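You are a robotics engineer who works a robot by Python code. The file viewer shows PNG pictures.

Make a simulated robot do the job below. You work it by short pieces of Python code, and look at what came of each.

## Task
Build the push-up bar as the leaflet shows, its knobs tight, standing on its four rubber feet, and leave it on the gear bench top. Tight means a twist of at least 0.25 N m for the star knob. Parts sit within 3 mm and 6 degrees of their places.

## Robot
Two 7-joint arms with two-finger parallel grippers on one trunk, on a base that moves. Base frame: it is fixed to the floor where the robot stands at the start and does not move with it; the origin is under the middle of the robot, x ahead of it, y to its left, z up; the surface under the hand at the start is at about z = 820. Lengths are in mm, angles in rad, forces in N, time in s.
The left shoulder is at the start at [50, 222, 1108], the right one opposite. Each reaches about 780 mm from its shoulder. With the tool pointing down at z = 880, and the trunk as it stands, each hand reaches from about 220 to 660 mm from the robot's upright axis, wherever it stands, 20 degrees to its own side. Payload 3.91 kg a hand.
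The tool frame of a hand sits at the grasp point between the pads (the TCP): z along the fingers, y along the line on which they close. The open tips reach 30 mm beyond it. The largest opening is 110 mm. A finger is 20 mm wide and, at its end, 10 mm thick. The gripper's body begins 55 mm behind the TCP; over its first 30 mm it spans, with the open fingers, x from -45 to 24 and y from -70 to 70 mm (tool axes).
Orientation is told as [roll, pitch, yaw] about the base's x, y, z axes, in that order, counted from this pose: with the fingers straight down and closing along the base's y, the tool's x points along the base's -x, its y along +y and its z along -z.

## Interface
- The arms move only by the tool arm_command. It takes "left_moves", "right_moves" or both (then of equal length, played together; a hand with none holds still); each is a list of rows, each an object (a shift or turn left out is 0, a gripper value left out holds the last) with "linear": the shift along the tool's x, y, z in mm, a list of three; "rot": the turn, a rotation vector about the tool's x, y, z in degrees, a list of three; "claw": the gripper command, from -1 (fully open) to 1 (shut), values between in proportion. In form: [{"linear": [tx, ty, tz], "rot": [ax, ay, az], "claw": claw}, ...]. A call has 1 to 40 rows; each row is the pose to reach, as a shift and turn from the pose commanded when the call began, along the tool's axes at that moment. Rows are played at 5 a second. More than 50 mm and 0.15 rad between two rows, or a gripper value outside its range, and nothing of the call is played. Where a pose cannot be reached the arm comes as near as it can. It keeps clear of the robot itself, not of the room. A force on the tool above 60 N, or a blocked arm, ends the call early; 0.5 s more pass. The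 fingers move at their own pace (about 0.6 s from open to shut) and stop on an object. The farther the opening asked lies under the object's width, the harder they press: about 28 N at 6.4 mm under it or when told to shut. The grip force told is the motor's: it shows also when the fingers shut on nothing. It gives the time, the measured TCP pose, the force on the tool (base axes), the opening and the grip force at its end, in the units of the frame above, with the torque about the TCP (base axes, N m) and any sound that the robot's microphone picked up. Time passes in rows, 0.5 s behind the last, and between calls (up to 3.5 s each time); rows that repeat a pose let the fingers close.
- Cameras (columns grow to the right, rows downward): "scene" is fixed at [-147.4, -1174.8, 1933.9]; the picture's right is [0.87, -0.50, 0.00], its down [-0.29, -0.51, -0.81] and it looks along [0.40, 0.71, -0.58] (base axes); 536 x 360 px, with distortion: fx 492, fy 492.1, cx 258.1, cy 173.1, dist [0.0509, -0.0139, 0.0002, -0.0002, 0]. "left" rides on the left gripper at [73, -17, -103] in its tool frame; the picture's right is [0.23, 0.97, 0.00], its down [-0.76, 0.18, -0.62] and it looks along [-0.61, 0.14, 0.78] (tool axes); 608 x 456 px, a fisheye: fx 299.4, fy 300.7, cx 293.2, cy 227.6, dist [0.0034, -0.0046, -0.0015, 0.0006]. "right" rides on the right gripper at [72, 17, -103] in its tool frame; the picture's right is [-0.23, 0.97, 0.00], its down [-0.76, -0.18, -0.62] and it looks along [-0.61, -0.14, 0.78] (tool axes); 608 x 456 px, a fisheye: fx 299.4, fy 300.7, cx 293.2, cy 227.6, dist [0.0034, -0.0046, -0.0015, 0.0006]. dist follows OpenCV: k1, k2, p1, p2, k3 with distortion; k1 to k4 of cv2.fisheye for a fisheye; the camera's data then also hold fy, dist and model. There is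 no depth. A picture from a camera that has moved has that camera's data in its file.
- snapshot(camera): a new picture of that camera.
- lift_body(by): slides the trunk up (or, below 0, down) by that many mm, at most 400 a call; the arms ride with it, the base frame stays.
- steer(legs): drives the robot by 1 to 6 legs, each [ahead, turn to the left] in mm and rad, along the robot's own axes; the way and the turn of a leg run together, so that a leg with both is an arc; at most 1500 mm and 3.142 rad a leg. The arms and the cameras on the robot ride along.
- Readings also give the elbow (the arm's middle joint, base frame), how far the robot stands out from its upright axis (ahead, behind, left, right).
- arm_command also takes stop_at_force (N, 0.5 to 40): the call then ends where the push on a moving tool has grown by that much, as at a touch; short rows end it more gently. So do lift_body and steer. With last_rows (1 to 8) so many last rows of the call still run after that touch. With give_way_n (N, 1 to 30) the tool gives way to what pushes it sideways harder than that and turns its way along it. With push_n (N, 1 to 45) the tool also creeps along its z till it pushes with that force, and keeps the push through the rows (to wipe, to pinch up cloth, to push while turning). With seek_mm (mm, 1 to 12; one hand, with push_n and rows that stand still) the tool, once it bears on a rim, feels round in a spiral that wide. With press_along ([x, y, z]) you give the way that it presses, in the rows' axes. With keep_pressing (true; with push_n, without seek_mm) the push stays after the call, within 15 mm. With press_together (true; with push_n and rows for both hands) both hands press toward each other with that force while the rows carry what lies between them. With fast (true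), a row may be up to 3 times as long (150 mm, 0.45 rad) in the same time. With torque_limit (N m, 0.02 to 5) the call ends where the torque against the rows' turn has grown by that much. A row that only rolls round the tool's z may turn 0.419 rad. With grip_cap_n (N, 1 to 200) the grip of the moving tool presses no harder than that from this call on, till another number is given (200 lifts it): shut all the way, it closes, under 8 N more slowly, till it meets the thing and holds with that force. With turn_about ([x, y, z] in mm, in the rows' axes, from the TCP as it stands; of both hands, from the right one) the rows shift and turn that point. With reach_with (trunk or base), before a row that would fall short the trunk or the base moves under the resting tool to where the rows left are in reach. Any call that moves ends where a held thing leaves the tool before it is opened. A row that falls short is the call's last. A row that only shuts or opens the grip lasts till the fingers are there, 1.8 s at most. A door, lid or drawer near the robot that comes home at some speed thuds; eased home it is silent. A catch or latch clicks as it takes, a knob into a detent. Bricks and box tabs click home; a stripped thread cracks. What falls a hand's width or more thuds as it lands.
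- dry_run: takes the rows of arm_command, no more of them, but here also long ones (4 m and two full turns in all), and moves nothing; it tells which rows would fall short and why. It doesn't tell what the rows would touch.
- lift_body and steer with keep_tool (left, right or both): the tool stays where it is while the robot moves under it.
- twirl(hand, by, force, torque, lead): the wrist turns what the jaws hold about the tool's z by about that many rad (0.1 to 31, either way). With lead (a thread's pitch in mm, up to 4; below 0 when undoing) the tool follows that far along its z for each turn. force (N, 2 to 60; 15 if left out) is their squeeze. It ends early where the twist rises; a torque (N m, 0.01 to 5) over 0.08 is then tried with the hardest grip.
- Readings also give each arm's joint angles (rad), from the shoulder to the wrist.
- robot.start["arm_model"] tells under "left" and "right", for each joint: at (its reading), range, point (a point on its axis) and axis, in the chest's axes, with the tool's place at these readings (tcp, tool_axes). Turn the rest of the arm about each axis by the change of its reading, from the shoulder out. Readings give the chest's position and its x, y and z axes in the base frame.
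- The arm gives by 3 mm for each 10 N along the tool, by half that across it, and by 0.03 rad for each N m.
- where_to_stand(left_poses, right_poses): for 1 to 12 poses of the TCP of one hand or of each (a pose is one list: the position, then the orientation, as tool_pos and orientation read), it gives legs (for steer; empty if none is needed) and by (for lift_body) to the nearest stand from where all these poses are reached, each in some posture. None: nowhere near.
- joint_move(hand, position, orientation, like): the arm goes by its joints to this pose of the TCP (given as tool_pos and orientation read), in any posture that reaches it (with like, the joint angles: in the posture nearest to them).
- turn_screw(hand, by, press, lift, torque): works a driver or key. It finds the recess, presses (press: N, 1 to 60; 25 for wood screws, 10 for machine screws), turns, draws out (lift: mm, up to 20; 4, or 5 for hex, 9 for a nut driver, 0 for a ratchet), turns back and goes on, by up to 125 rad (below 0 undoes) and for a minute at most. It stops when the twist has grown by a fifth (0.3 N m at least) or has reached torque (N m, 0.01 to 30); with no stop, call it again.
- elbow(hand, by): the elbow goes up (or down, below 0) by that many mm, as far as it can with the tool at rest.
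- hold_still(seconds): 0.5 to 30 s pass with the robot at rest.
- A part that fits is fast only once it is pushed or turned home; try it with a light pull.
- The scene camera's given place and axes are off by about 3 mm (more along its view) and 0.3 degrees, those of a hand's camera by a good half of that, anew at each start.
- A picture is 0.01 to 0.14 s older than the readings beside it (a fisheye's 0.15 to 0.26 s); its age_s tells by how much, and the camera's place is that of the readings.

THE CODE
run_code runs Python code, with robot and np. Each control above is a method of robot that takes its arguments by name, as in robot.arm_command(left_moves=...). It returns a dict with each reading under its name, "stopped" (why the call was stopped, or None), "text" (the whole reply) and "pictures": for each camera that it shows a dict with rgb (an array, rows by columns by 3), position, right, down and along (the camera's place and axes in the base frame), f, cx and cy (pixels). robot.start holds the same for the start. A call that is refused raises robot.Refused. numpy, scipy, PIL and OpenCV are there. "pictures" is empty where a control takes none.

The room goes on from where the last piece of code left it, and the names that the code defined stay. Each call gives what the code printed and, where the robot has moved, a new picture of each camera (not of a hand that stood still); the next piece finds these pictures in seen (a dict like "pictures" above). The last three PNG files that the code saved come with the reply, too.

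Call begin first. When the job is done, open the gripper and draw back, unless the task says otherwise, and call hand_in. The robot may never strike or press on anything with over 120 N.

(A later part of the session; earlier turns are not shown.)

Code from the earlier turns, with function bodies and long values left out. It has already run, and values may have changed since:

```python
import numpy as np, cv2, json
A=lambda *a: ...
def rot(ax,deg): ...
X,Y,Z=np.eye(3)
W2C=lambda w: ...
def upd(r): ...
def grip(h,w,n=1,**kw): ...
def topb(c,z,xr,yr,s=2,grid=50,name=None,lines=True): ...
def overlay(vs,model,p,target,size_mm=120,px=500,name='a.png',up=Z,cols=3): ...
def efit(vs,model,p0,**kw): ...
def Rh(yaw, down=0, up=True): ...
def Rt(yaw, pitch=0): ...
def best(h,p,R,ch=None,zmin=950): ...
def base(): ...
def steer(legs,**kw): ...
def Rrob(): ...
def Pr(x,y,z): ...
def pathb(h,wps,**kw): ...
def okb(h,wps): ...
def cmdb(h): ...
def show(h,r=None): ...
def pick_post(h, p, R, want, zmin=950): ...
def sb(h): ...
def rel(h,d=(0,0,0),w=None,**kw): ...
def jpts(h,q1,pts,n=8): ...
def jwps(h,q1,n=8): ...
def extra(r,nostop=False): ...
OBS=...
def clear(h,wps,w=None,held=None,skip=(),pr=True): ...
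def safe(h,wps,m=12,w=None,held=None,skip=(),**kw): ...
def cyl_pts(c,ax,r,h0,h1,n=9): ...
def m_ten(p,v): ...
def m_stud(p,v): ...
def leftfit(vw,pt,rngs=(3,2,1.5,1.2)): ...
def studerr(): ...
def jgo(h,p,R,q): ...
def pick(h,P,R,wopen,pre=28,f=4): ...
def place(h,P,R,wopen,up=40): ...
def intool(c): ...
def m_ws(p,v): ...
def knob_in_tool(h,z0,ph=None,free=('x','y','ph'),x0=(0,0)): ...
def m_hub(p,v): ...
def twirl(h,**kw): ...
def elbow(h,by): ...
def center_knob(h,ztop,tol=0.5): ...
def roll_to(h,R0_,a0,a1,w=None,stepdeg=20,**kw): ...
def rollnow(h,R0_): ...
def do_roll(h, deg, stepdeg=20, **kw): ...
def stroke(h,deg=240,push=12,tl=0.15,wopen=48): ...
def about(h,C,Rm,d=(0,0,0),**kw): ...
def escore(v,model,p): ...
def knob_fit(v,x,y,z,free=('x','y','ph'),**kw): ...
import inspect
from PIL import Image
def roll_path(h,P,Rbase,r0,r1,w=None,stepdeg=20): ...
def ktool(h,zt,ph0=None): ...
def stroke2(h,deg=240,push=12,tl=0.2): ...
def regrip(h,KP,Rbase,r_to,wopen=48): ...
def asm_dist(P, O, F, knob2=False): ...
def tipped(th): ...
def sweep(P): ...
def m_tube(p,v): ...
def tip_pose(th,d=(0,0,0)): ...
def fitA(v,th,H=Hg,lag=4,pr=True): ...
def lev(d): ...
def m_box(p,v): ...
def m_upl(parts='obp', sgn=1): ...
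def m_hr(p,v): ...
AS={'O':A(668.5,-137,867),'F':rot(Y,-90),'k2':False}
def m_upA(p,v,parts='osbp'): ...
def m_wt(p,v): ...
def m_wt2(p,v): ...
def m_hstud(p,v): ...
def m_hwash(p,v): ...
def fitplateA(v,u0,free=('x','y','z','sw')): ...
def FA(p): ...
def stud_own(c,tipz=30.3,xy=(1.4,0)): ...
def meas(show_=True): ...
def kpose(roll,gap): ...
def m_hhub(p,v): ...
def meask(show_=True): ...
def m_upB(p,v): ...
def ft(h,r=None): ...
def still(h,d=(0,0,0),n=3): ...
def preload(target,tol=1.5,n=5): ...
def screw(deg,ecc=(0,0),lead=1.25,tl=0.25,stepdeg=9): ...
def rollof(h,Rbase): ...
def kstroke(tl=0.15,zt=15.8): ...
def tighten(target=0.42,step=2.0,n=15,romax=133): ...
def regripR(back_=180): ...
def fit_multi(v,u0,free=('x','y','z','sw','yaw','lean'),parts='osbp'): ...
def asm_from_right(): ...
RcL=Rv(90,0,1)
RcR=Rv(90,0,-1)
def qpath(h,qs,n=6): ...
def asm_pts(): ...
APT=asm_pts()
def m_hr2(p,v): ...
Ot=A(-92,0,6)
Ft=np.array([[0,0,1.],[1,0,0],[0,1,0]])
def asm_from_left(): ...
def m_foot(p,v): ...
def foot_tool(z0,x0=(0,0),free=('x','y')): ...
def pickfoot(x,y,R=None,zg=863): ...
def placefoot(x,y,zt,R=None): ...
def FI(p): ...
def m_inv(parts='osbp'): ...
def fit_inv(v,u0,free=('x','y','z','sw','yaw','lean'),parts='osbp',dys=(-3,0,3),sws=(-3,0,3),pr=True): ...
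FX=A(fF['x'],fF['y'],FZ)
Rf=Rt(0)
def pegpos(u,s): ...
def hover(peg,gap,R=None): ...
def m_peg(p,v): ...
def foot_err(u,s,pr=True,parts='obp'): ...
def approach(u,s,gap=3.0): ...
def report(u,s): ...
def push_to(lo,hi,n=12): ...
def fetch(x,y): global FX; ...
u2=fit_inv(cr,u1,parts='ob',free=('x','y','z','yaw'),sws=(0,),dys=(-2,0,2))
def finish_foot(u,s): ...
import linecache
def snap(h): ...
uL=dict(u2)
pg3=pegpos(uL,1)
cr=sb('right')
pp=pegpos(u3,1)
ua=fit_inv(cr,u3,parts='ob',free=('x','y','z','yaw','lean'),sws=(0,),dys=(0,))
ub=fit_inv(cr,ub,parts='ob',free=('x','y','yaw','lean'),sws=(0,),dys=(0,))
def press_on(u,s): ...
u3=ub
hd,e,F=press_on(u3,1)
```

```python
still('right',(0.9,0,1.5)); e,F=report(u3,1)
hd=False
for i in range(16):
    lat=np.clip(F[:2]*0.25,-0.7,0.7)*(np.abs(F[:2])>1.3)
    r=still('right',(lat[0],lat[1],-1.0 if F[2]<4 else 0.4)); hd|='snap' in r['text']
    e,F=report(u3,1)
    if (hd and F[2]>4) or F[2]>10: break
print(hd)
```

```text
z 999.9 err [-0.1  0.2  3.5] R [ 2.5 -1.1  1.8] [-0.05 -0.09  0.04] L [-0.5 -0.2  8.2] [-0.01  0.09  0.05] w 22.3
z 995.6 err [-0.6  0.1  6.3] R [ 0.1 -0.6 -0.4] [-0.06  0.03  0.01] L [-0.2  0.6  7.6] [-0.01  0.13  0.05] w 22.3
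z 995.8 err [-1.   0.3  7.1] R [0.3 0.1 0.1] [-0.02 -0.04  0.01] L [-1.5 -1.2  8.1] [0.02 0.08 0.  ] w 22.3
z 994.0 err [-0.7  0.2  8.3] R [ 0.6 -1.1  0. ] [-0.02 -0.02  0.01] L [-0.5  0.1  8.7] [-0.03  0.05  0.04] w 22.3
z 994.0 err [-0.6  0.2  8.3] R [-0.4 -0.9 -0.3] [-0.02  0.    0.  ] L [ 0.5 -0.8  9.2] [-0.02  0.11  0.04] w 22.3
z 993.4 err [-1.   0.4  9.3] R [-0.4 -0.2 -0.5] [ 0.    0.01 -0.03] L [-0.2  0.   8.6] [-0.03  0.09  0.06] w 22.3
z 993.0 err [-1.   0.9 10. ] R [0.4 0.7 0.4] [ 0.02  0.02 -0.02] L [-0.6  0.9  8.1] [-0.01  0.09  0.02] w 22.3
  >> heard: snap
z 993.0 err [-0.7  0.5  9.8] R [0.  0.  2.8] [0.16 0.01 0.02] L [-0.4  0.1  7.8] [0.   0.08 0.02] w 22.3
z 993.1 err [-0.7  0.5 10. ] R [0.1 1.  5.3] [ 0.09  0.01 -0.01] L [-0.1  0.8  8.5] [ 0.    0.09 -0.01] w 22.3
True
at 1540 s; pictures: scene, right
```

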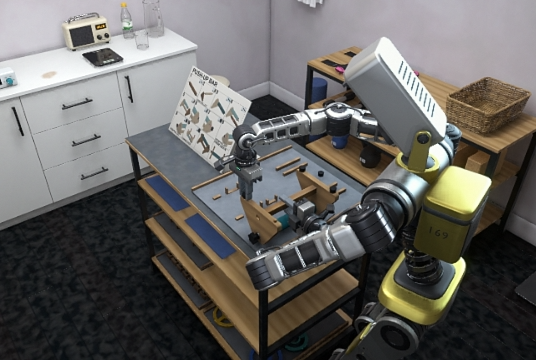

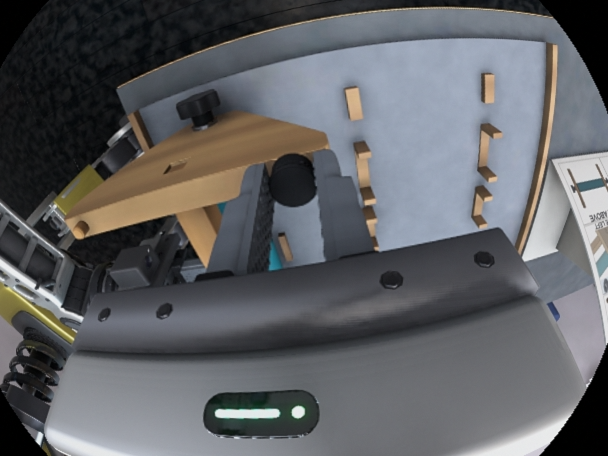

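```python
finish_foot(u3,1)
fetch(812,-70)
pg4=pegpos(u3,-1); print(pg4, best('right',hover(pg4,0),Rf))
safe('right',[(A(600,-170,1070),Rf),(A(450,-240,1070),Rf),(hover(pg4,50),Rf),(hover(pg4,34),Rf)],m=15)
cr=sb('right')
u4=fit_inv(cr,u3,parts='ob',free=('x','y','z','yaw'),sws=(0,),dys=(-2,0,2)); pp=pegpos(u4,-1); print(pp)
print(clear('right',[(hover(pg4,-11),Rf)],skip=('asm',)))
overlay([cr],m_inv('obp'),u4,A(414,-250,950),220,700,up=X,name='a.png'); overlay([cr],m_peg,dict(x=pp[0],y=pp[1],z=pp[2],r=4.5),pp,60,500,up=X,name='b.png')
```

```text
z 993.2 err [-0.6  0.5  9.8] R [-0.1 -1.9 -4.8] [ 0.08  0.02 -0.07] L [-0.9  0.6  8.4] [ 0.    0.1  -0.01] w 22.3
z 993.1 err [-0.6  0.4  9.9] R [-0.3 -0.8  5.1] [ 0.08 -0.01 -0.02] L [-0.7  1.6  7.8] [-0.03  0.11 -0.01] w 22.3
r pos [ 411.1  -135.27 1046.  ] F [ 1.1 -0.1 -0.5] T [0.   0.   0.01] w 38.2 g 0.2 elb [ 677. -247. 1221.] q [ 1.7 -0.2 -1.6  0.8 -1.4  1.6 -0.3]
held the pull: True
  clear {'asm': 51}
  clear {'bench': 27, 'railsL': 52, 'restsR': 47, 'asm': 67}
  foot in tool 0.55 1.07 40.25
  foot in tool -0.36 1.01 21.54
r pos [812.2  -70.39 863.6 ] F [ 0.5  0.1 -0.9] T [-0.   -0.02 -0.03] w 22.2 g 28.3 elb [ 997. -263. 1158.] q [ 1.4  1.  -1.8  1.5 -1.6  1.2 -0.7]
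  foot in tool -1.10 -0.09 21.01
  foot in tool -1.09 -0.03 21.01
  clear {'bench': 63, 'asm': 68}
[ 413.28 -284.89  967.5 ] [m0.31 q1 1.6 q5 -1.6 q6 1.6 q7 0.2 ez1191] [m0.09 q1 1.6 q5 1.6 q6 -1.6 q7 -2.9 ez1191] [m0.02 q1 2.3 q5 2.6 q6 -0.9 q7 3.0 ez1355]
  clear {'asm': 38, 'other': 44}
r pos [ 411.66 -285.5  1033.6 ] F [ 1.1 -0.3 -0.5] T [-0.01  0.01 -0.02] w 22.2 g 28.2 elb [ 697. -242. 1237.] q [ 1.7 -0.1 -1.6  1.4 -1.4  1.5  0.2]
   {'x': 421.85, 'y': -211.9, 'z': 930.86, 'yaw': -0.13, 'sw': 0.02, 'lean': 0.17} apex [ 421.6 -211.9  829.8] score 9.0
[ 413.09 -286.1   968.86]
  clear {'other': 47}
47.80155061696047
at 1573 s; pictures: scene, right, a.png, b.png
```

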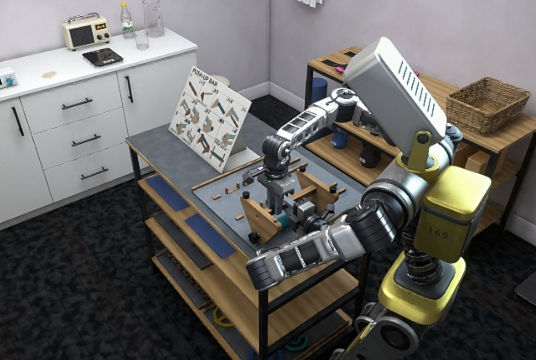

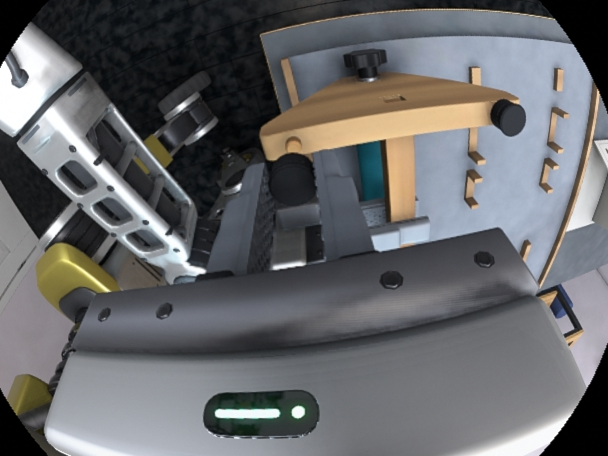

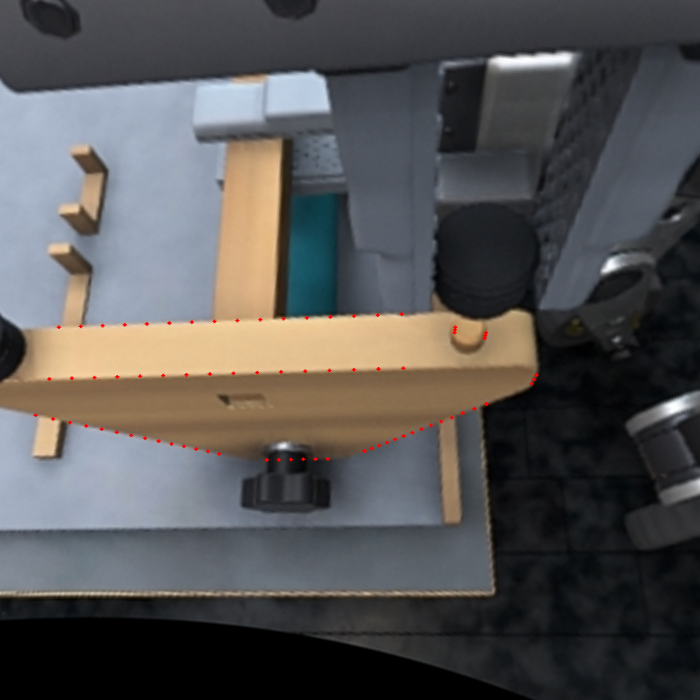

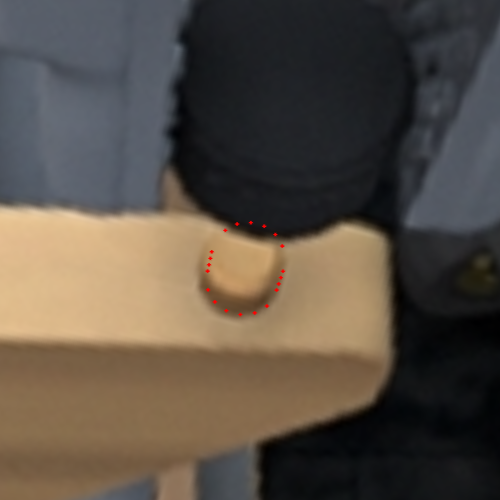

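```python
FX=FX+A(0.5,0,0)
hd,e,F=press_on(u4,-1); print(hd)
if not hd:
    still('right',(float(np.clip(F[0]*0.3,-1,1)),float(np.clip(F[1]*0.3,-1,1)),1.5)); e,F=report(u4,-1)
    for i in range(16):
        lat=np.clip(F[:2]*0.25,-0.7,0.7)*(np.abs(F[:2])>1.3)
        r=still('right',(lat[0],lat[1],-1.0 if F[2]<4 else 0.4)); hd|='snap' in r['text']
        e,F=report(u4,-1)
        if (hd and F[2]>4) or F[2]>10: break
    print(hd)
```

```text
peg [ 413.03 -286.06  968.83] err [  1.32  -1.04 -31.01] yaw -0.14 sc 8.8
  peg [ 413.88 -285.39  968.15] err [ -0.6    0.09 -14.49] yaw -0.04 sc 8.7
z 1014.1 err [ -0.1   0.5 -12. ] R [-1.1 -0.5  0. ] [0.01 0.04 0.03] L [ 0.2 -0.   8.8] [0.   0.16 0.03] w 22.2
z 1012.6 err [ -0.1  -0.5 -10.2] R [-0.1  0.  -0.1] [0.   0.03 0.04] L [-0.8  0.3  8.4] [0.02 0.09 0.02] w 22.2
z 1010.3 err [-0.3 -0.  -7.2] R [-0.1 -0.1  0. ] [ 0.02 -0.    0.03] L [-0.   0.7  8.4] [0.01 0.1  0.04] w 22.2
z 1008.8 err [-0.5  0.1 -6.1] R [-0.4 -0.3 -0.4] [ 0.02 -0.01  0.02] L [ 0.5 -0.3  8.6] [0.05 0.1  0.02] w 22.2
z 1007.1 err [-0.6  0.5 -4.3] R [ 0.1 -0.5 -0.3] [-0.04  0.01  0.01] L [ 1.  -0.4  8.6] [-0.    0.12 -0.01] w 22.2
z 1004.6 err [ 0.2  0.2 -2.6] R [-0.5  0.4  0.1] [ 0.02 -0.02 -0.03] L [-0.5 -0.3  8. ] [0.01 0.07 0.02] w 22.2
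z 1004.6 err [ 0.2  0.2 -2.7] R [-0.1  0.6 -0.2] [ 0.01  0.01 -0.01] L [0.3 0.7 9.6] [0.02 0.09 0.  ] w 22.2
z 1002.8 err [-0.9  0.1 -1.2] R [-0.2 -0.4 -0.4] [0.   0.   0.02] L [0.2 0.4 9.3] [0.01 0.11 0.01] w 22.2
z 1003.3 err [-0.7  0.3 -0.7] R [-0.  -0.2  0.5] [-0.   -0.01 -0.02] L [-0.1  0.   8.6] [0.03 0.07 0.02] w 22.2
z 1002.0 err [ 0.7 -0.3  1.2] R [-0.1 -0.4 -0.7] [-0.03  0.   -0.01] L [-0.3  0.4  8. ] [-0.02  0.07 -0.03] w 22.2
z 1001.9 err [-0.1 -0.9  1. ] R [-0.3  0.2  0.3] [ 0.02  0.03 -0.01] L [1.  0.6 9.5] [0.01 0.08 0.02] w 22.2
z 999.5 err [ 0.4 -0.9  2.4] R [ 0.5 -0.6  2.1] [ 0.01 -0.01  0.01] L [-0.2 -0.2  8.8] [-0.02  0.09 -0.01] w 22.2
z 999.4 err [ 0.4 -0.9  2.4] R [ 0.3 -0.1  2.5] [-0.01 -0.03  0.04] L [-0.5  0.6  8.4] [ 0.03  0.12 -0.01] w 22.2
z 998.4 err [ 0.3 -0.4  4.2] R [-0.4 -0.2 -0.3] [ 0.01 -0.01 -0.03] L [-1.  -0.1  8.2] [0.01 0.1  0.01] w 22.2
z 998.2 err [ 0.1 -0.2  5. ] R [0.2 0.7 0.2] [ 0.05 -0.02  0.01] L [-0.2  0.2  8.8] [-0.01  0.08  0.03] w 22.2
z 997.0 err [ 0.2 -0.4  5.8] R [1.4 0.9 0.1] [ 0.01 -0.02  0.02] L [-1.  -0.8  8. ] [0.01 0.1  0.04] w 22.2
z 995.0 err [ 0.6 -0.5  7.1] R [2.9 0.7 2. ] [ 0.03 -0.1   0.03] L [ 0.3 -0.2  8.5] [ 0.02  0.09 -0.01] w 22.2
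z 993.1 err [ 0.4 -0.2  7.7] R [2.1 0.9 0. ] [ 0.09 -0.04  0.  ] L [-0.1 -0.7  9.1] [0.03 0.09 0.07] w 22.2
z 993.2 err [ 0.4 -0.2  9.5] R [2.5 1.7 1.9] [ 0.05 -0.12  0.  ] L [-1.4 -0.5  8.2] [0.01 0.06 0.07] w 22.2
z 993.0 err [ 0.5 -0.2  9.5] R [3.5 2.1 3. ] [ 0.02 -0.08  0.  ] L [-1.1 -0.1  8.4] [0.05 0.06 0.02] w 22.2
  >> heard: snap
z 992.9 err [ 0.5 -0.2  9.6] R [3.6 1.3 5. ] [ 0.06 -0.07 -0.03] L [-1.  -0.7  8.5] [0.02 0.1  0.05] w 22.2
True
at 1601 s; pictures: scene, right
```

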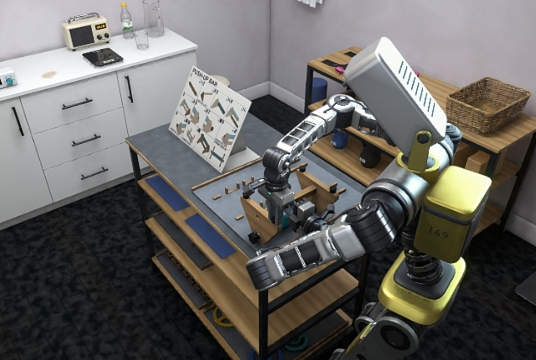

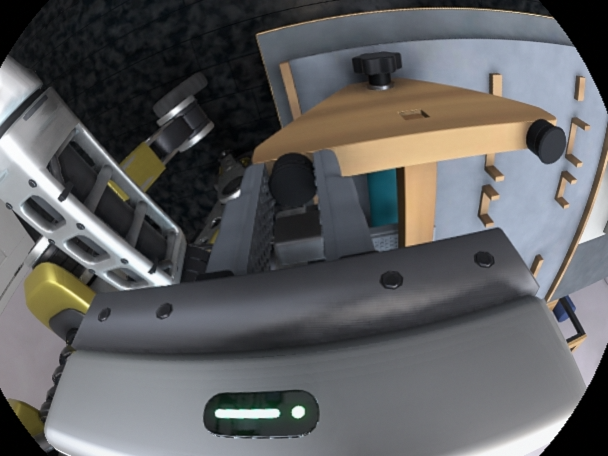

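```python
finish_foot(u4,-1)
safe('right',[(A(450,-240,1075),Rf),(A(700,-212,1075),Rh(180,75,True)),(A(800,-212,1000),Rh(180,40,True)),(A(810,-228,925),Rh(180,0,True))],m=15,astep=0.1)
cr=sb('right')
Image.fromarray(cr['rgb']).resize((1216,912)).save('a.png')
```

```text
z 994.0 err [ 0.1 -0.5  9.2] R [-0.1  2.3 -3.2] [-0.04 -0.02 -0.02] L [-1.3 -0.6  9.7] [0.01 0.12 0.  ] w 22.2
z 992.4 err [-0.1 -0.3  9.7] R [0.7 0.3 3.3] [ 0.05 -0.03  0.03] L [0.3 0.2 8.4] [0.01 0.08 0.09] w 22.2
r pos [ 411.89 -285.23 1045.7 ] F [ 0.6 -0.2  0.9] T [-0.01  0.    0.04] w 38.4 g 0.0 elb [ 699. -244. 1243.] q [ 1.7 -0.1 -1.6  1.4 -1.4  1.5  0.2]
held the pull: True
  clear {'bench': 52, 'rim': 42, 'restsR': 57, 'asm': 53, 'other': 45}
r pos [ 809.66 -227.37  925.  ] F [ 0.6 -0.1  0.4] T [0.   0.03 0.  ] w 38.4 g 0.0 elb [1087. -372. 1156.] q [ 1.1  1.4 -2.   1.6  0.3  1.2 -2.6]
at 1620 s; pictures: scene, right, a.png
```

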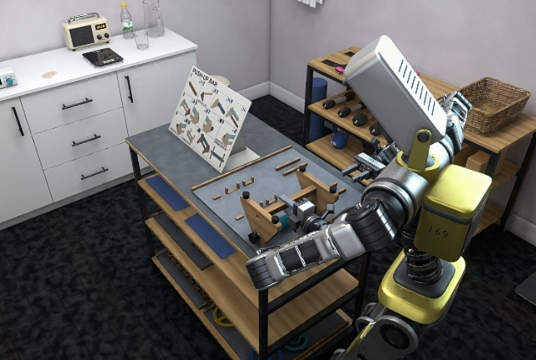

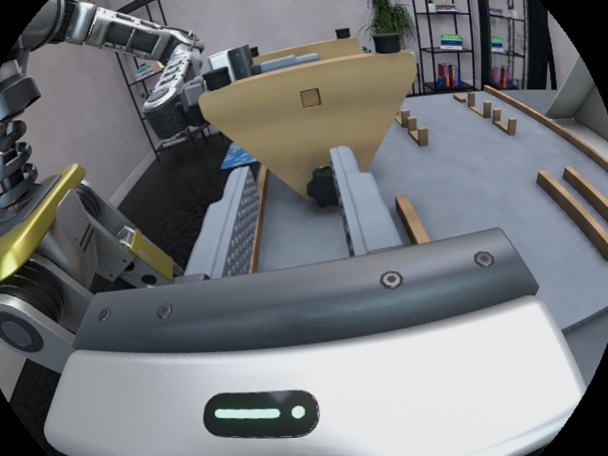

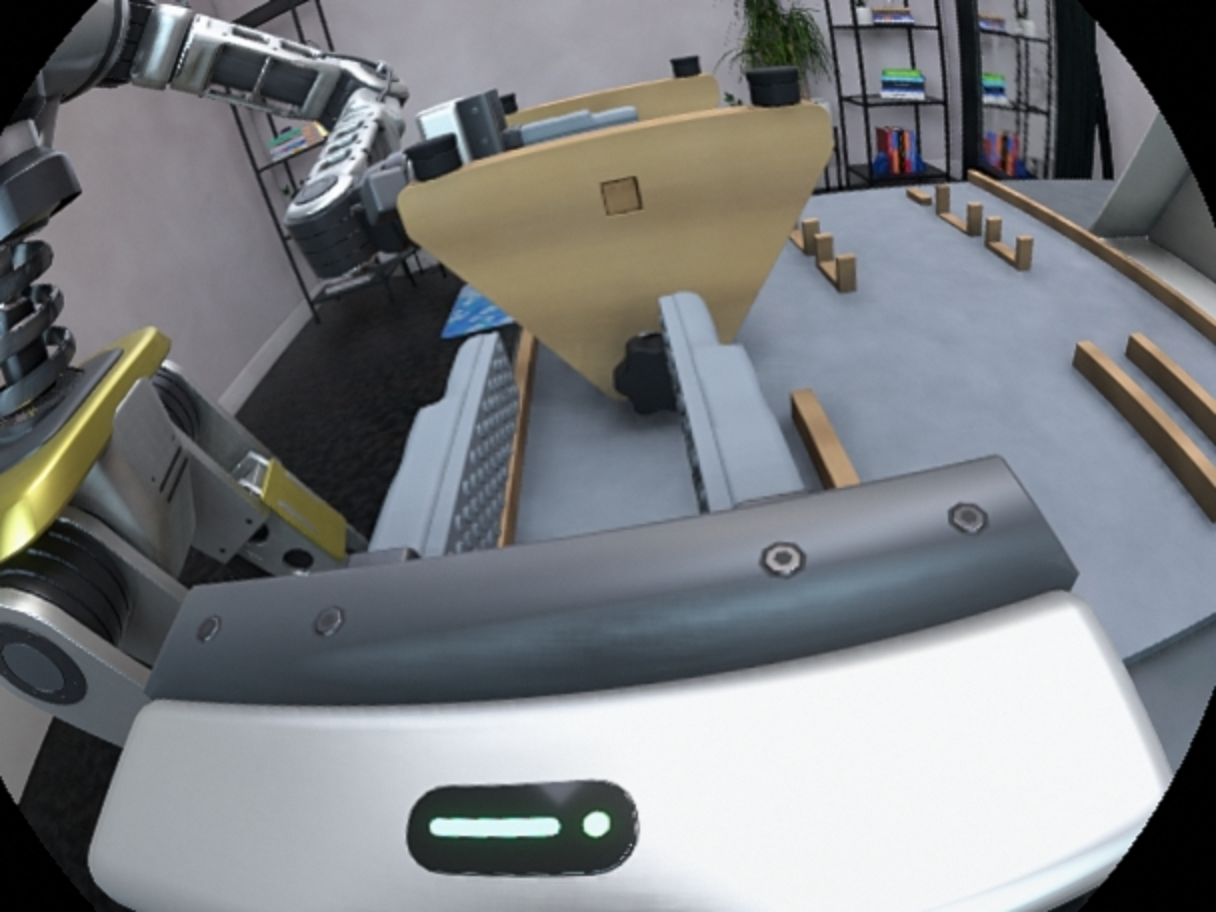

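```python
cs=robot.snapshot(camera='scene')['pictures']['scene']
topb(cs,820,(300,960),(-330,720),s=1.2,grid=50,name='a.png')
```

```text
at 1620 s; pictures: a.png
```

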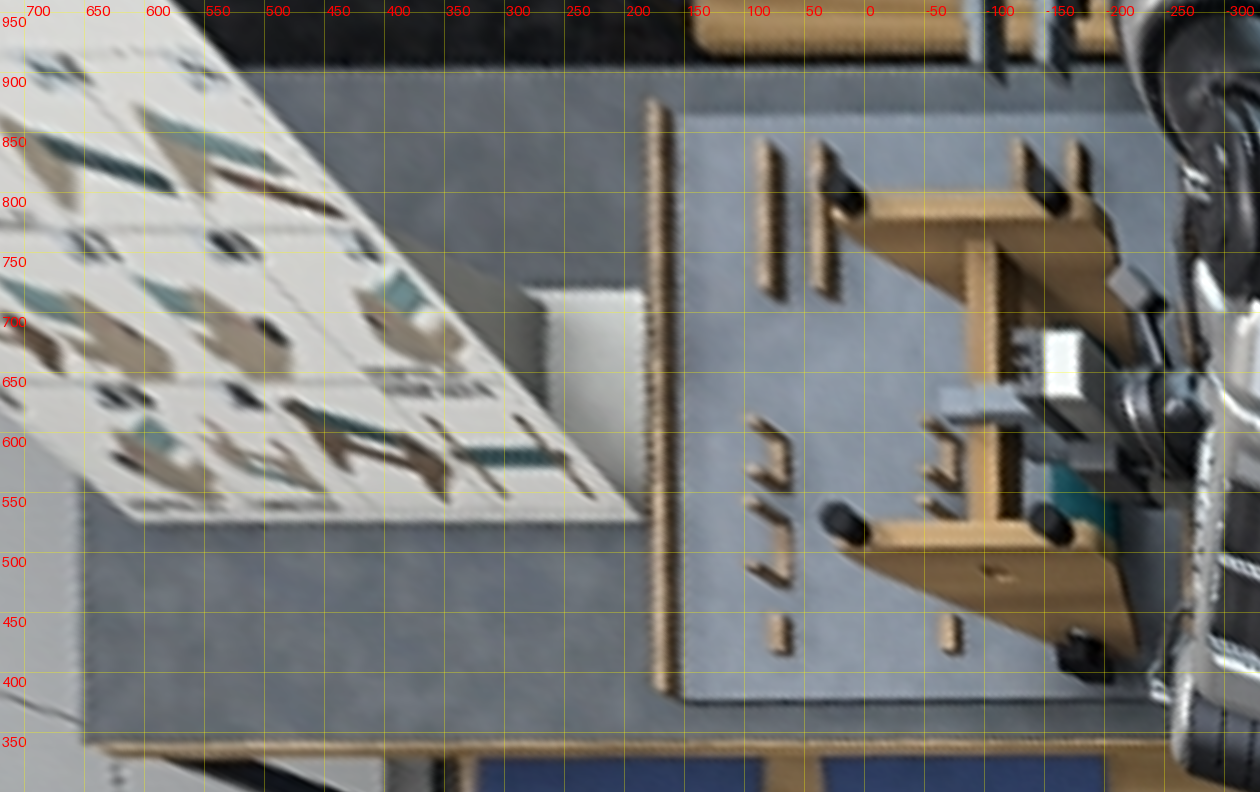

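```python
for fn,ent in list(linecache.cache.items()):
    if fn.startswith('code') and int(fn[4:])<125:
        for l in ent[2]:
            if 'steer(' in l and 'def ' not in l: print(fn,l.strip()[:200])
safe('right',[(A(850,-200,1000),Rh(180,40,True)),(A(860,-150,1130),Rt(0))],m=15,astep=0.1)
APT=np.vstack([APT]+[cyl_pts(A(-28,s*74.2,z),-X,12,0,13.5) for s in(-1,1) for z in(-8.7,228.7)]); heldL=APT@Ft.T+Ot
rel('left',(0,0,14),step=1.5); r=upd(robot.hold_still(seconds=0.6)); show('left')
Pf=A(545,-178,1048)
wps=[(cmdb('left')[0]+Z*40,RcR),(Pf,RcR)]+[(Pf,RcL@rot(Z,a)) for a in (135,90,45,0)]
c_=clear('left',wps,held=heldL,skip=('asm',)); o=okb('left',wps); print(c_,o)
```

```text
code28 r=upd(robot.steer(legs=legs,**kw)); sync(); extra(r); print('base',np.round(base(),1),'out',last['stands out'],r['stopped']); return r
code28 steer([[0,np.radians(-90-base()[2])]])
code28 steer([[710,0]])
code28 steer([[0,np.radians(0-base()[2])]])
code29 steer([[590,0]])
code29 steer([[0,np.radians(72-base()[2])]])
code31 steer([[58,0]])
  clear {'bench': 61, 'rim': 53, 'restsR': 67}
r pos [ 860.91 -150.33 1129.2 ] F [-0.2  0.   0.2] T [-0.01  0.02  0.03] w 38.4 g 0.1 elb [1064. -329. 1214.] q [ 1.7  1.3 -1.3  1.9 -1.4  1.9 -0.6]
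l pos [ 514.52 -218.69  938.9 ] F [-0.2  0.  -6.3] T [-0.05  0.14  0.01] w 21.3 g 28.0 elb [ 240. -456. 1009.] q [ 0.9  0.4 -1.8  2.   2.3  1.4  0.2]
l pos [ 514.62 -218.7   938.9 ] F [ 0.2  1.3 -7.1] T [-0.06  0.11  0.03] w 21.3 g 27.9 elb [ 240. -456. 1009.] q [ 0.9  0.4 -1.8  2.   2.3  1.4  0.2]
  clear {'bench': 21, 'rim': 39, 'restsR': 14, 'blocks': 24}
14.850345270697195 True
at 1627 s; pictures: scene, right, left
```

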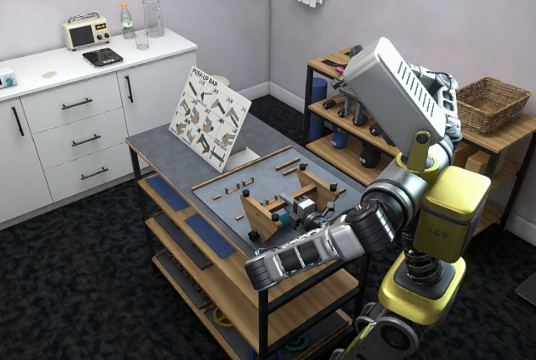

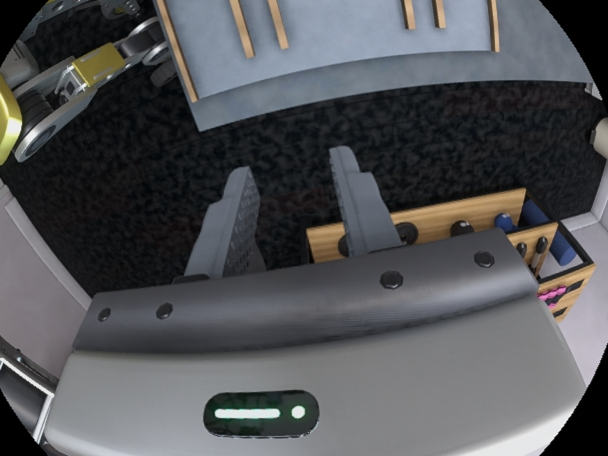

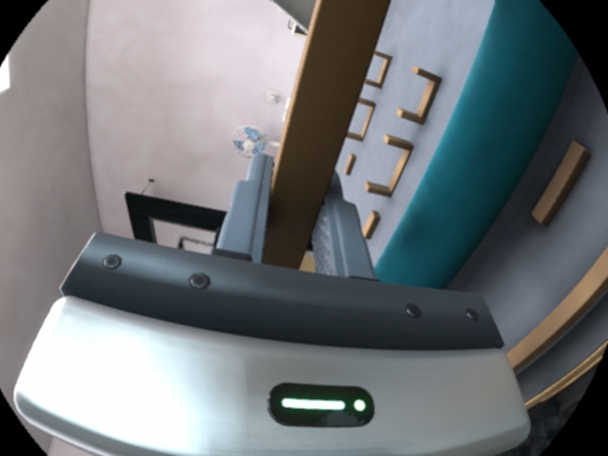

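```python
pathb('left',wps[:2],step=10); pathb('left',wps[2:4],astep=0.06); pathb('left',wps[4:],astep=0.06); asm_from_left()
r=upd(robot.hold_still(seconds=0.6)); show('left'); extra(r)
rel('left',(0,0,-14),step=5); asm_from_left(); print(AS['O'])
safe('right',[(A(850,-172,1080),Rh(180,30,True))],m=15,astep=0.1)
cr=sb('right'); Image.fromarray(cr['rgb']).resize((1216,912)).save('a.png')
```

```text
l pos [ 543.7  -178.01 1045.7 ] F [-0.5  0.9 -6.9] T [-0.06  0.12  0.01] w 21.3 g 28.0 elb [ 261. -414. 1050.] q [ 1.1  0.3 -1.6  2.1  2.6  1.5 -0. ]
l pos [ 543.22 -177.04 1048.4 ] F [-0.4  0.2 -7.1] T [-0.01  0.24  0.01] w 21.3 g 28.2 elb [ 290. -477.  960.] q [ 0.6  0.3 -1.3  2.1  2.4  1.2  1.2]
l pos [ 543.6 -178.  1048.5] F [-0.8 -1.1 -6.2] T [-0.08 -0.11  0.  ] w 21.3 g 28.0 elb [ 378. -556.  903.] q [ 0.2  0.  -0.9  2.1  2.4  0.9  2.4]
l pos [ 543.71 -179.52 1048.1 ] F [-0.   0.4 -6.8] T [-0.05 -0.12  0.  ] w 21.3 g 28.2 elb [ 381. -559.  905.] q [ 0.2  0.  -0.9  2.1  2.4  0.9  2.4]
l pos [ 543.3  -177.25 1033.9 ] F [-0.4  0.7 -6. ] T [-0.05 -0.13 -0.06] w 21.3 g 28.2 elb [ 379. -565.  904.] q [ 0.2  0.  -0.9  2.   2.3  0.9  2.4]
[ 637. -172. 1034.]
  clear {}
r pos [ 851.01 -172.95 1078.7 ] F [-0.4  0.2 -0.3] T [-0.03  0.02  0.01] w 38.4 g 0.1 elb [1117. -445. 1196.] q [ 1.4  1.7 -1.5  1.9 -0.5  1.2 -1.4]
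at 1647 s; pictures: scene, right, left, a.png
```

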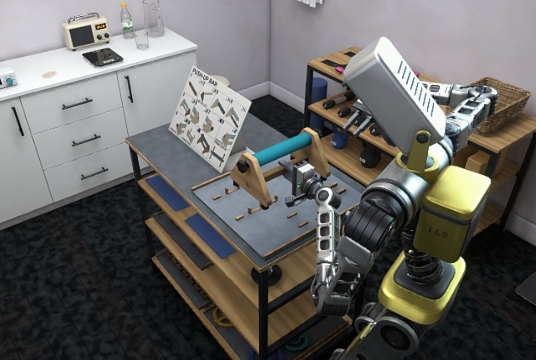

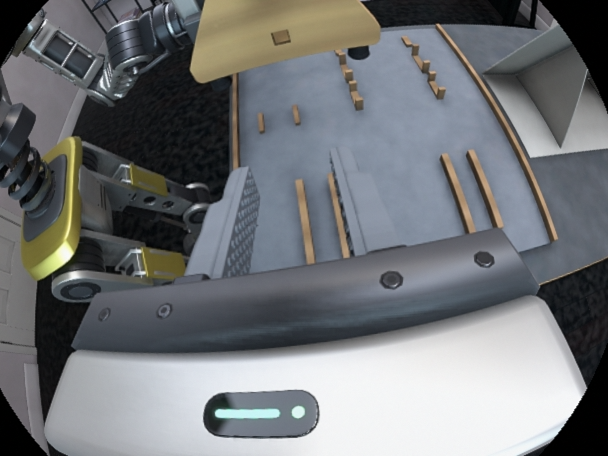

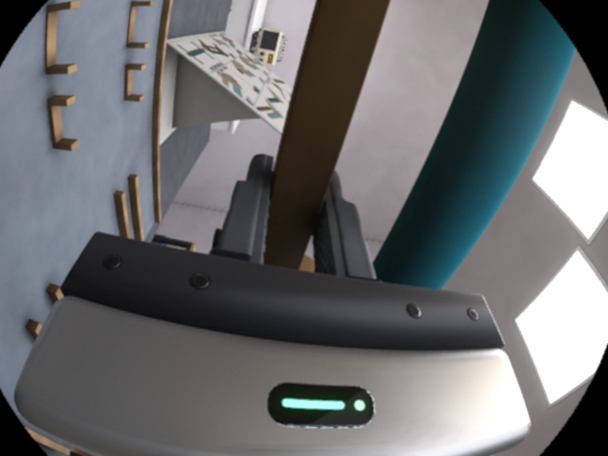

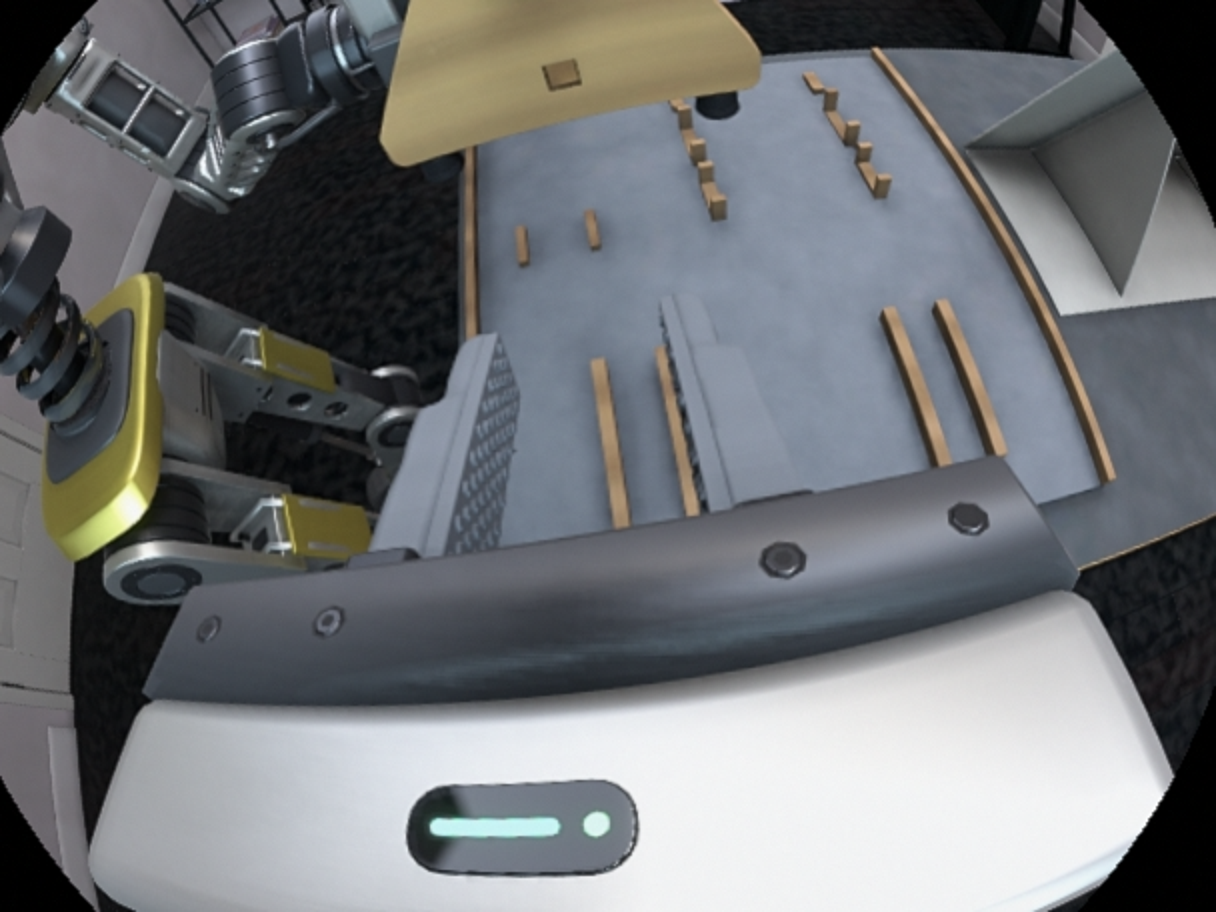

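```python
safe('right',[(A(800,-172,1170),Rh(180,65,True),W2C(74)),(A(680,-172,1195),Rt(0)),(A(527,-172,1185),Rt(0))],m=12,w=74,astep=0.1)
c=sb('right'); g=intool(c)
pt,_=efit([g],m_tube,dict(x=0,y=0,z=75,F=rot(Y,90),h0=-30,h1=70,r=21.1),free=['y','z'],rngs=(7,5,3,2,1.5),shift=0)
rel('right',c['T'][1]@A(0,pt['y'],pt['z']-32),step=6,stop_at_force=4)
c=sb('right'); g=intool(c)
pt,_=efit([g],m_tube,dict(x=0,y=0,z=32,F=rot(Y,90),h0=-10,h1=70,r=21.1),free=['y','z'],rngs=(5,3,2,1.5),shift=0)
rel('right',c['T'][1]@A(0,pt['y']*0.8,pt['z']-5),step=4,stop_at_force=4)
c=sb('right'); g=intool(c)
pt,_=efit([g],m_tube,dict(x=0,y=0,z=5,F=rot(Y,90),h0=5,h1=60,r=21.1),free=['y','z'],rngs=(5,3,2,1.5),shift=0)
if abs(pt['y'])>1: rel('right',c['T'][1]@A(0,pt['y']*0.7,0),quiet=True)
grip('right',46,quiet=True); grip('right',0,2); show('left')
```

```text
clear {'asm': 26, 'other': 52}
r pos [ 528.48 -173.31 1185.9 ] F [ 0.2 -0.6 -0.3] T [ 0.01 -0.02  0.02] w 74.3 g 0.1 elb [ 803. -235. 1318.] q [ 2.   0.3 -1.6  1.3 -1.2  1.8 -0.2]
y=2.53(0.05) z=73.23(0.37) | n [28] med 0.02 dv 0.0
r pos [ 527.18 -170.12 1143.3 ] F [0.8 0.7 0.6] T [-0.01  0.    0.  ] w 74.3 g 0.0 elb [ 807. -228. 1295.] q [ 1.9  0.3 -1.6  1.4 -1.2  1.7 -0.1]
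y=-0.20(0.04) z=31.93(0.22) | n [28] med 0.12 dv 0.0
r pos [ 526.34 -170.41 1116.2 ] F [0.2 1.  0.4] T [ 0.01 -0.    0.01] w 74.3 g 0.1 elb [ 810. -223. 1284.] q [ 1.9  0.3 -1.6  1.5 -1.3  1.6 -0.1]
y=0.97(0.03) z=1.40(0.17) | n [22] med 0.12 dv 0.0
r pos [ 527.97 -169.51 1117.5 ] F [-0.1  0.2  0.6] T [-0.02  0.01  0.  ] w 40.9 g 28.7 elb [ 809. -225. 1284.] q [ 1.9  0.3 -1.6  1.5 -1.3  1.6 -0.1]
l pos [ 543.3  -177.25 1033.9 ] F [-0.9  0.3 -6.1] T [-0.07 -0.09 -0.02] w 21.3 g 28.2 elb [ 379. -565.  904.] q [ 0.2  0.  -0.9  2.   2.3  0.9  2.4]
at 1658 s; pictures: scene, right
```

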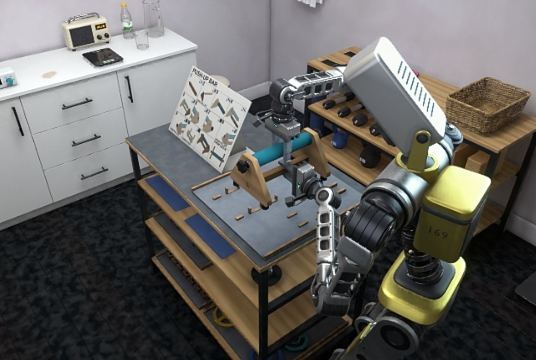

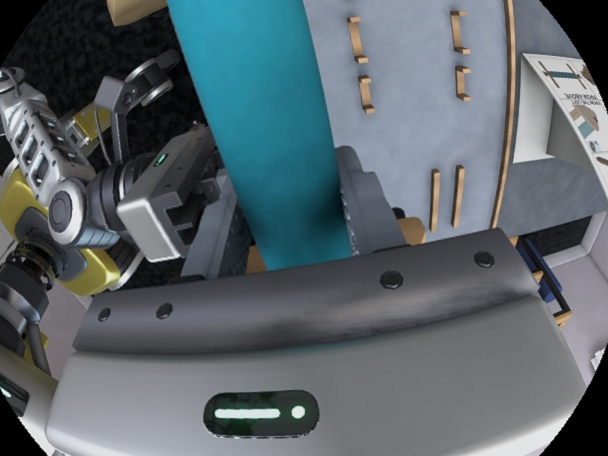

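```python
grip('left',25,quiet=True); grip('left',46,quiet=True); r=upd(robot.hold_still(seconds=0.6)); show('right'); show('left'); extra(r)
rel('right',(0,75,0),step=5,stop_at_force=5)
rel('left',(0,-38,0),step=8,quiet=True); asm_from_right()
heldS=(APT@rot(Y,-90).T+A(110,0,-78))@Rt(0)
safe('right',[(A(527,-60,1117),Rt(0)),(A(790,-80,1117),Rt(0))],m=10,step=15,skip=('asm',),held=heldS); asm_from_right()
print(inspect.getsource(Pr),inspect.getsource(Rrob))
psi=base()[2]
def RB(x,y,z): 
    a_,b_,ps=base(); return A(a_,b_,0)+rot(Z,ps)@A(x,y,z)
pL=RB(340,300,1080); RL=Rt(psi-60); print(pL)
q=pick_post('left',pL,RL,[1.8,None,None,None,2.0,-1.5,0.0])
w=jwps('left',q,10); jpts('left',q,[(0,0,30),(90,-17,-110)]); c_=clear('left',w)
```

```text
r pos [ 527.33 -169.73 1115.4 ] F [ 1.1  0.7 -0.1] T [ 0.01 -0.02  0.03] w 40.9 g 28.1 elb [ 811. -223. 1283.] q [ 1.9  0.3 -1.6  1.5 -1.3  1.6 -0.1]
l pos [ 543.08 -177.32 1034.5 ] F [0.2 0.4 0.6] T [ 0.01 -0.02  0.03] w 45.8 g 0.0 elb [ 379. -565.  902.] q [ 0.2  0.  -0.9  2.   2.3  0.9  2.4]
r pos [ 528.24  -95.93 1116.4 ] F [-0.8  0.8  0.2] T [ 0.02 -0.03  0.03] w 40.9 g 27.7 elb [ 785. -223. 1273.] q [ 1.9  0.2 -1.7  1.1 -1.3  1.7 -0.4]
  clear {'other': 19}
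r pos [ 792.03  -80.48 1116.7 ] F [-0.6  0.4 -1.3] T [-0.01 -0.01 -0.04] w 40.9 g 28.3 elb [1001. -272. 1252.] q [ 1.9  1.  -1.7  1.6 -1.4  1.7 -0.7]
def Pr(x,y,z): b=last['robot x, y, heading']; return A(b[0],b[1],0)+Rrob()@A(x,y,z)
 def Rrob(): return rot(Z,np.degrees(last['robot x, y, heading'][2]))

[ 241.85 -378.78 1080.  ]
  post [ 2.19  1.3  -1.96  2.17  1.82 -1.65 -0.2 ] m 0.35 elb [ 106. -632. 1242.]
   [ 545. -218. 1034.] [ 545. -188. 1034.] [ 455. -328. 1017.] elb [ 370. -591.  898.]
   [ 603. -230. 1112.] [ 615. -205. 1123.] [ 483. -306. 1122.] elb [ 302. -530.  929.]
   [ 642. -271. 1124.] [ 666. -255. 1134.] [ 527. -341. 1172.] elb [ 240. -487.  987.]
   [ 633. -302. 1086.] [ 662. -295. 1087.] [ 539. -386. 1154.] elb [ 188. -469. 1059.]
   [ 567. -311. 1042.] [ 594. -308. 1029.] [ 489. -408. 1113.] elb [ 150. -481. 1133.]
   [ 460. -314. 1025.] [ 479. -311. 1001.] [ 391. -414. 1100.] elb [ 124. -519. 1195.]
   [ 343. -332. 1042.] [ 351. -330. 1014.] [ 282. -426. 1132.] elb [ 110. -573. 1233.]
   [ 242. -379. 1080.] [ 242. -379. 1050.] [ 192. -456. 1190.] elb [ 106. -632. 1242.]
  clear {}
at 1671 s; pictures: scene, right, left
```

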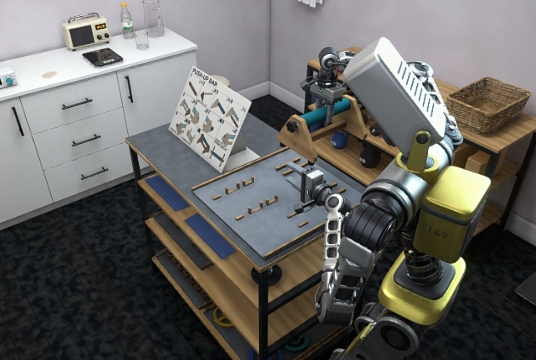

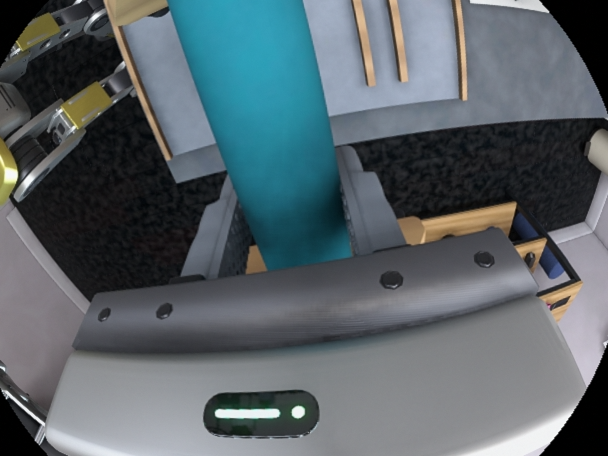

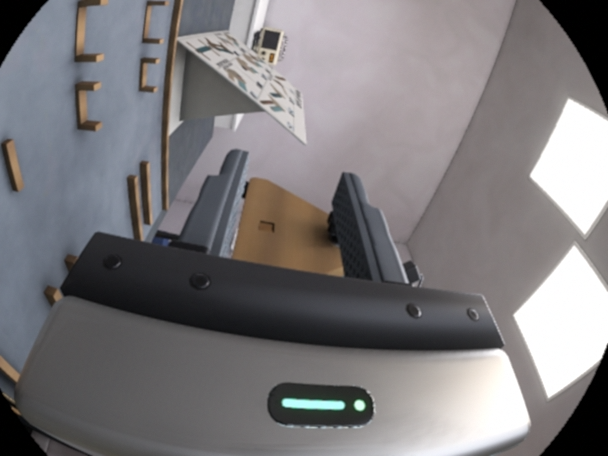

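```python
jgo('left',pL,RL,q)
pR=RB(350,-130,1100); RR=Rt(psi-90)
safe('right',[(pR,RR)],m=30,step=15,astep=0.06,skip=('asm',),held=heldS)
OBS.pop('asm',None)
steer([[0,np.radians(74-base()[2])]])
steer([[-62,0]])
steer([[0,np.radians(0-base()[2])]])
show('right'); show('left')
```

```text
l pos [ 241.56 -379.27 1080.1 ] F [ 0.4 -0.1  0.4] T [-0.02  0.04 -0.01] w 45.8 g 0.1 elb [ 105. -629. 1236.] q [ 2.1  1.3 -1.9  2.2  1.8 -1.7 -0.2]
  clear {}
r pos [ 653.01 -249.48 1097.2 ] F [-0.5 -0.1 -1.1] T [-0.01 -0.05  0.02] w 40.9 g 28.0 elb [ 940. -245. 1274.] q [ 1.9  0.7 -1.6  2.1 -1.2  1.6 -0.2]
base [ 623.6 -614.3   74.5] out [403.0, 293.0, 570.0, 467.0] None
base [ 606.3 -678.3   74.5] out [403.0, 293.0, 570.0, 467.0] None
base [ 608.7 -681.8    0.7] out [403.0, 293.0, 570.0, 467.0] None
r pos [ 958.5  -805.06 1094.  ] F [ 0.2 -0.4  0. ] T [-0.05  0.03 -0.05] w 40.9 g 27.8 elb [  885. -1083.  1273.] q [ 1.9  0.7 -1.6  2.1 -1.3  1.6 -0.2]
l pos [ 941.94 -373.53 1081.1 ] F [-0.7  0.3  0.2] T [0.01 0.02 0.02] w 45.8 g 0.2 elb [ 735. -174. 1234.] q [ 2.1  1.3 -1.9  2.2  1.8 -1.7 -0.2]
at 1712 s; pictures: scene, right, left
```

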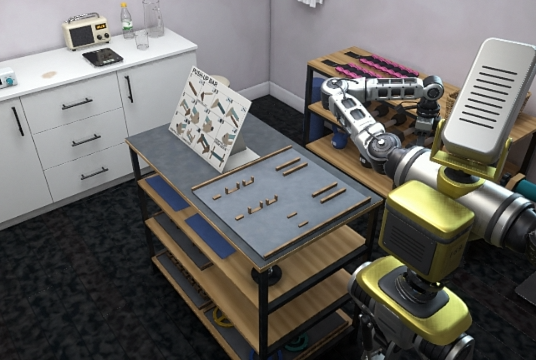

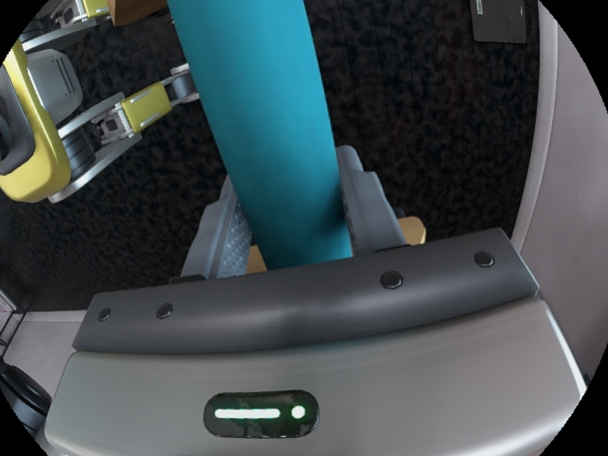

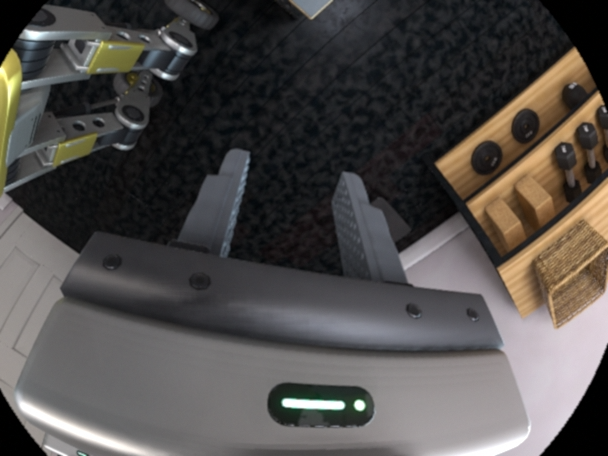

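```python
r=steer([[-605,0]]); assert not r['stopped']
r=steer([[0,np.radians(90-base()[2])]]); assert not r['stopped']
r=steer([[550,0]]); assert not r['stopped']
a_,b_,ps=base(); print(a_,b_,ps)
want=np.degrees(np.arctan2(390-b_,0-a_))
if abs(want-ps)>1: r=steer([[0,np.radians(want-ps)]])
cs=robot.snapshot(camera='scene')['pictures']['scene']; Image.fromarray(cs['rgb']).resize((1072,720)).save('b.png')
```

```text
base [  13.3 -692.4    2.1] out [403.0, 293.0, 570.0, 467.0] None
base [  13.5 -694.4   89.3] out [404.0, 293.0, 570.0, 467.0] None
base [  20.  -137.3   90.3] out [404.0, 293.0, 570.0, 468.0] None
19.9805768866035 -137.3171021660395 90.34659984931844
base [  19.9 -138.3   92.3] out [404.0, 293.0, 570.0, 468.0] None
at 1761 s; pictures: scene, right, left, b.png
```

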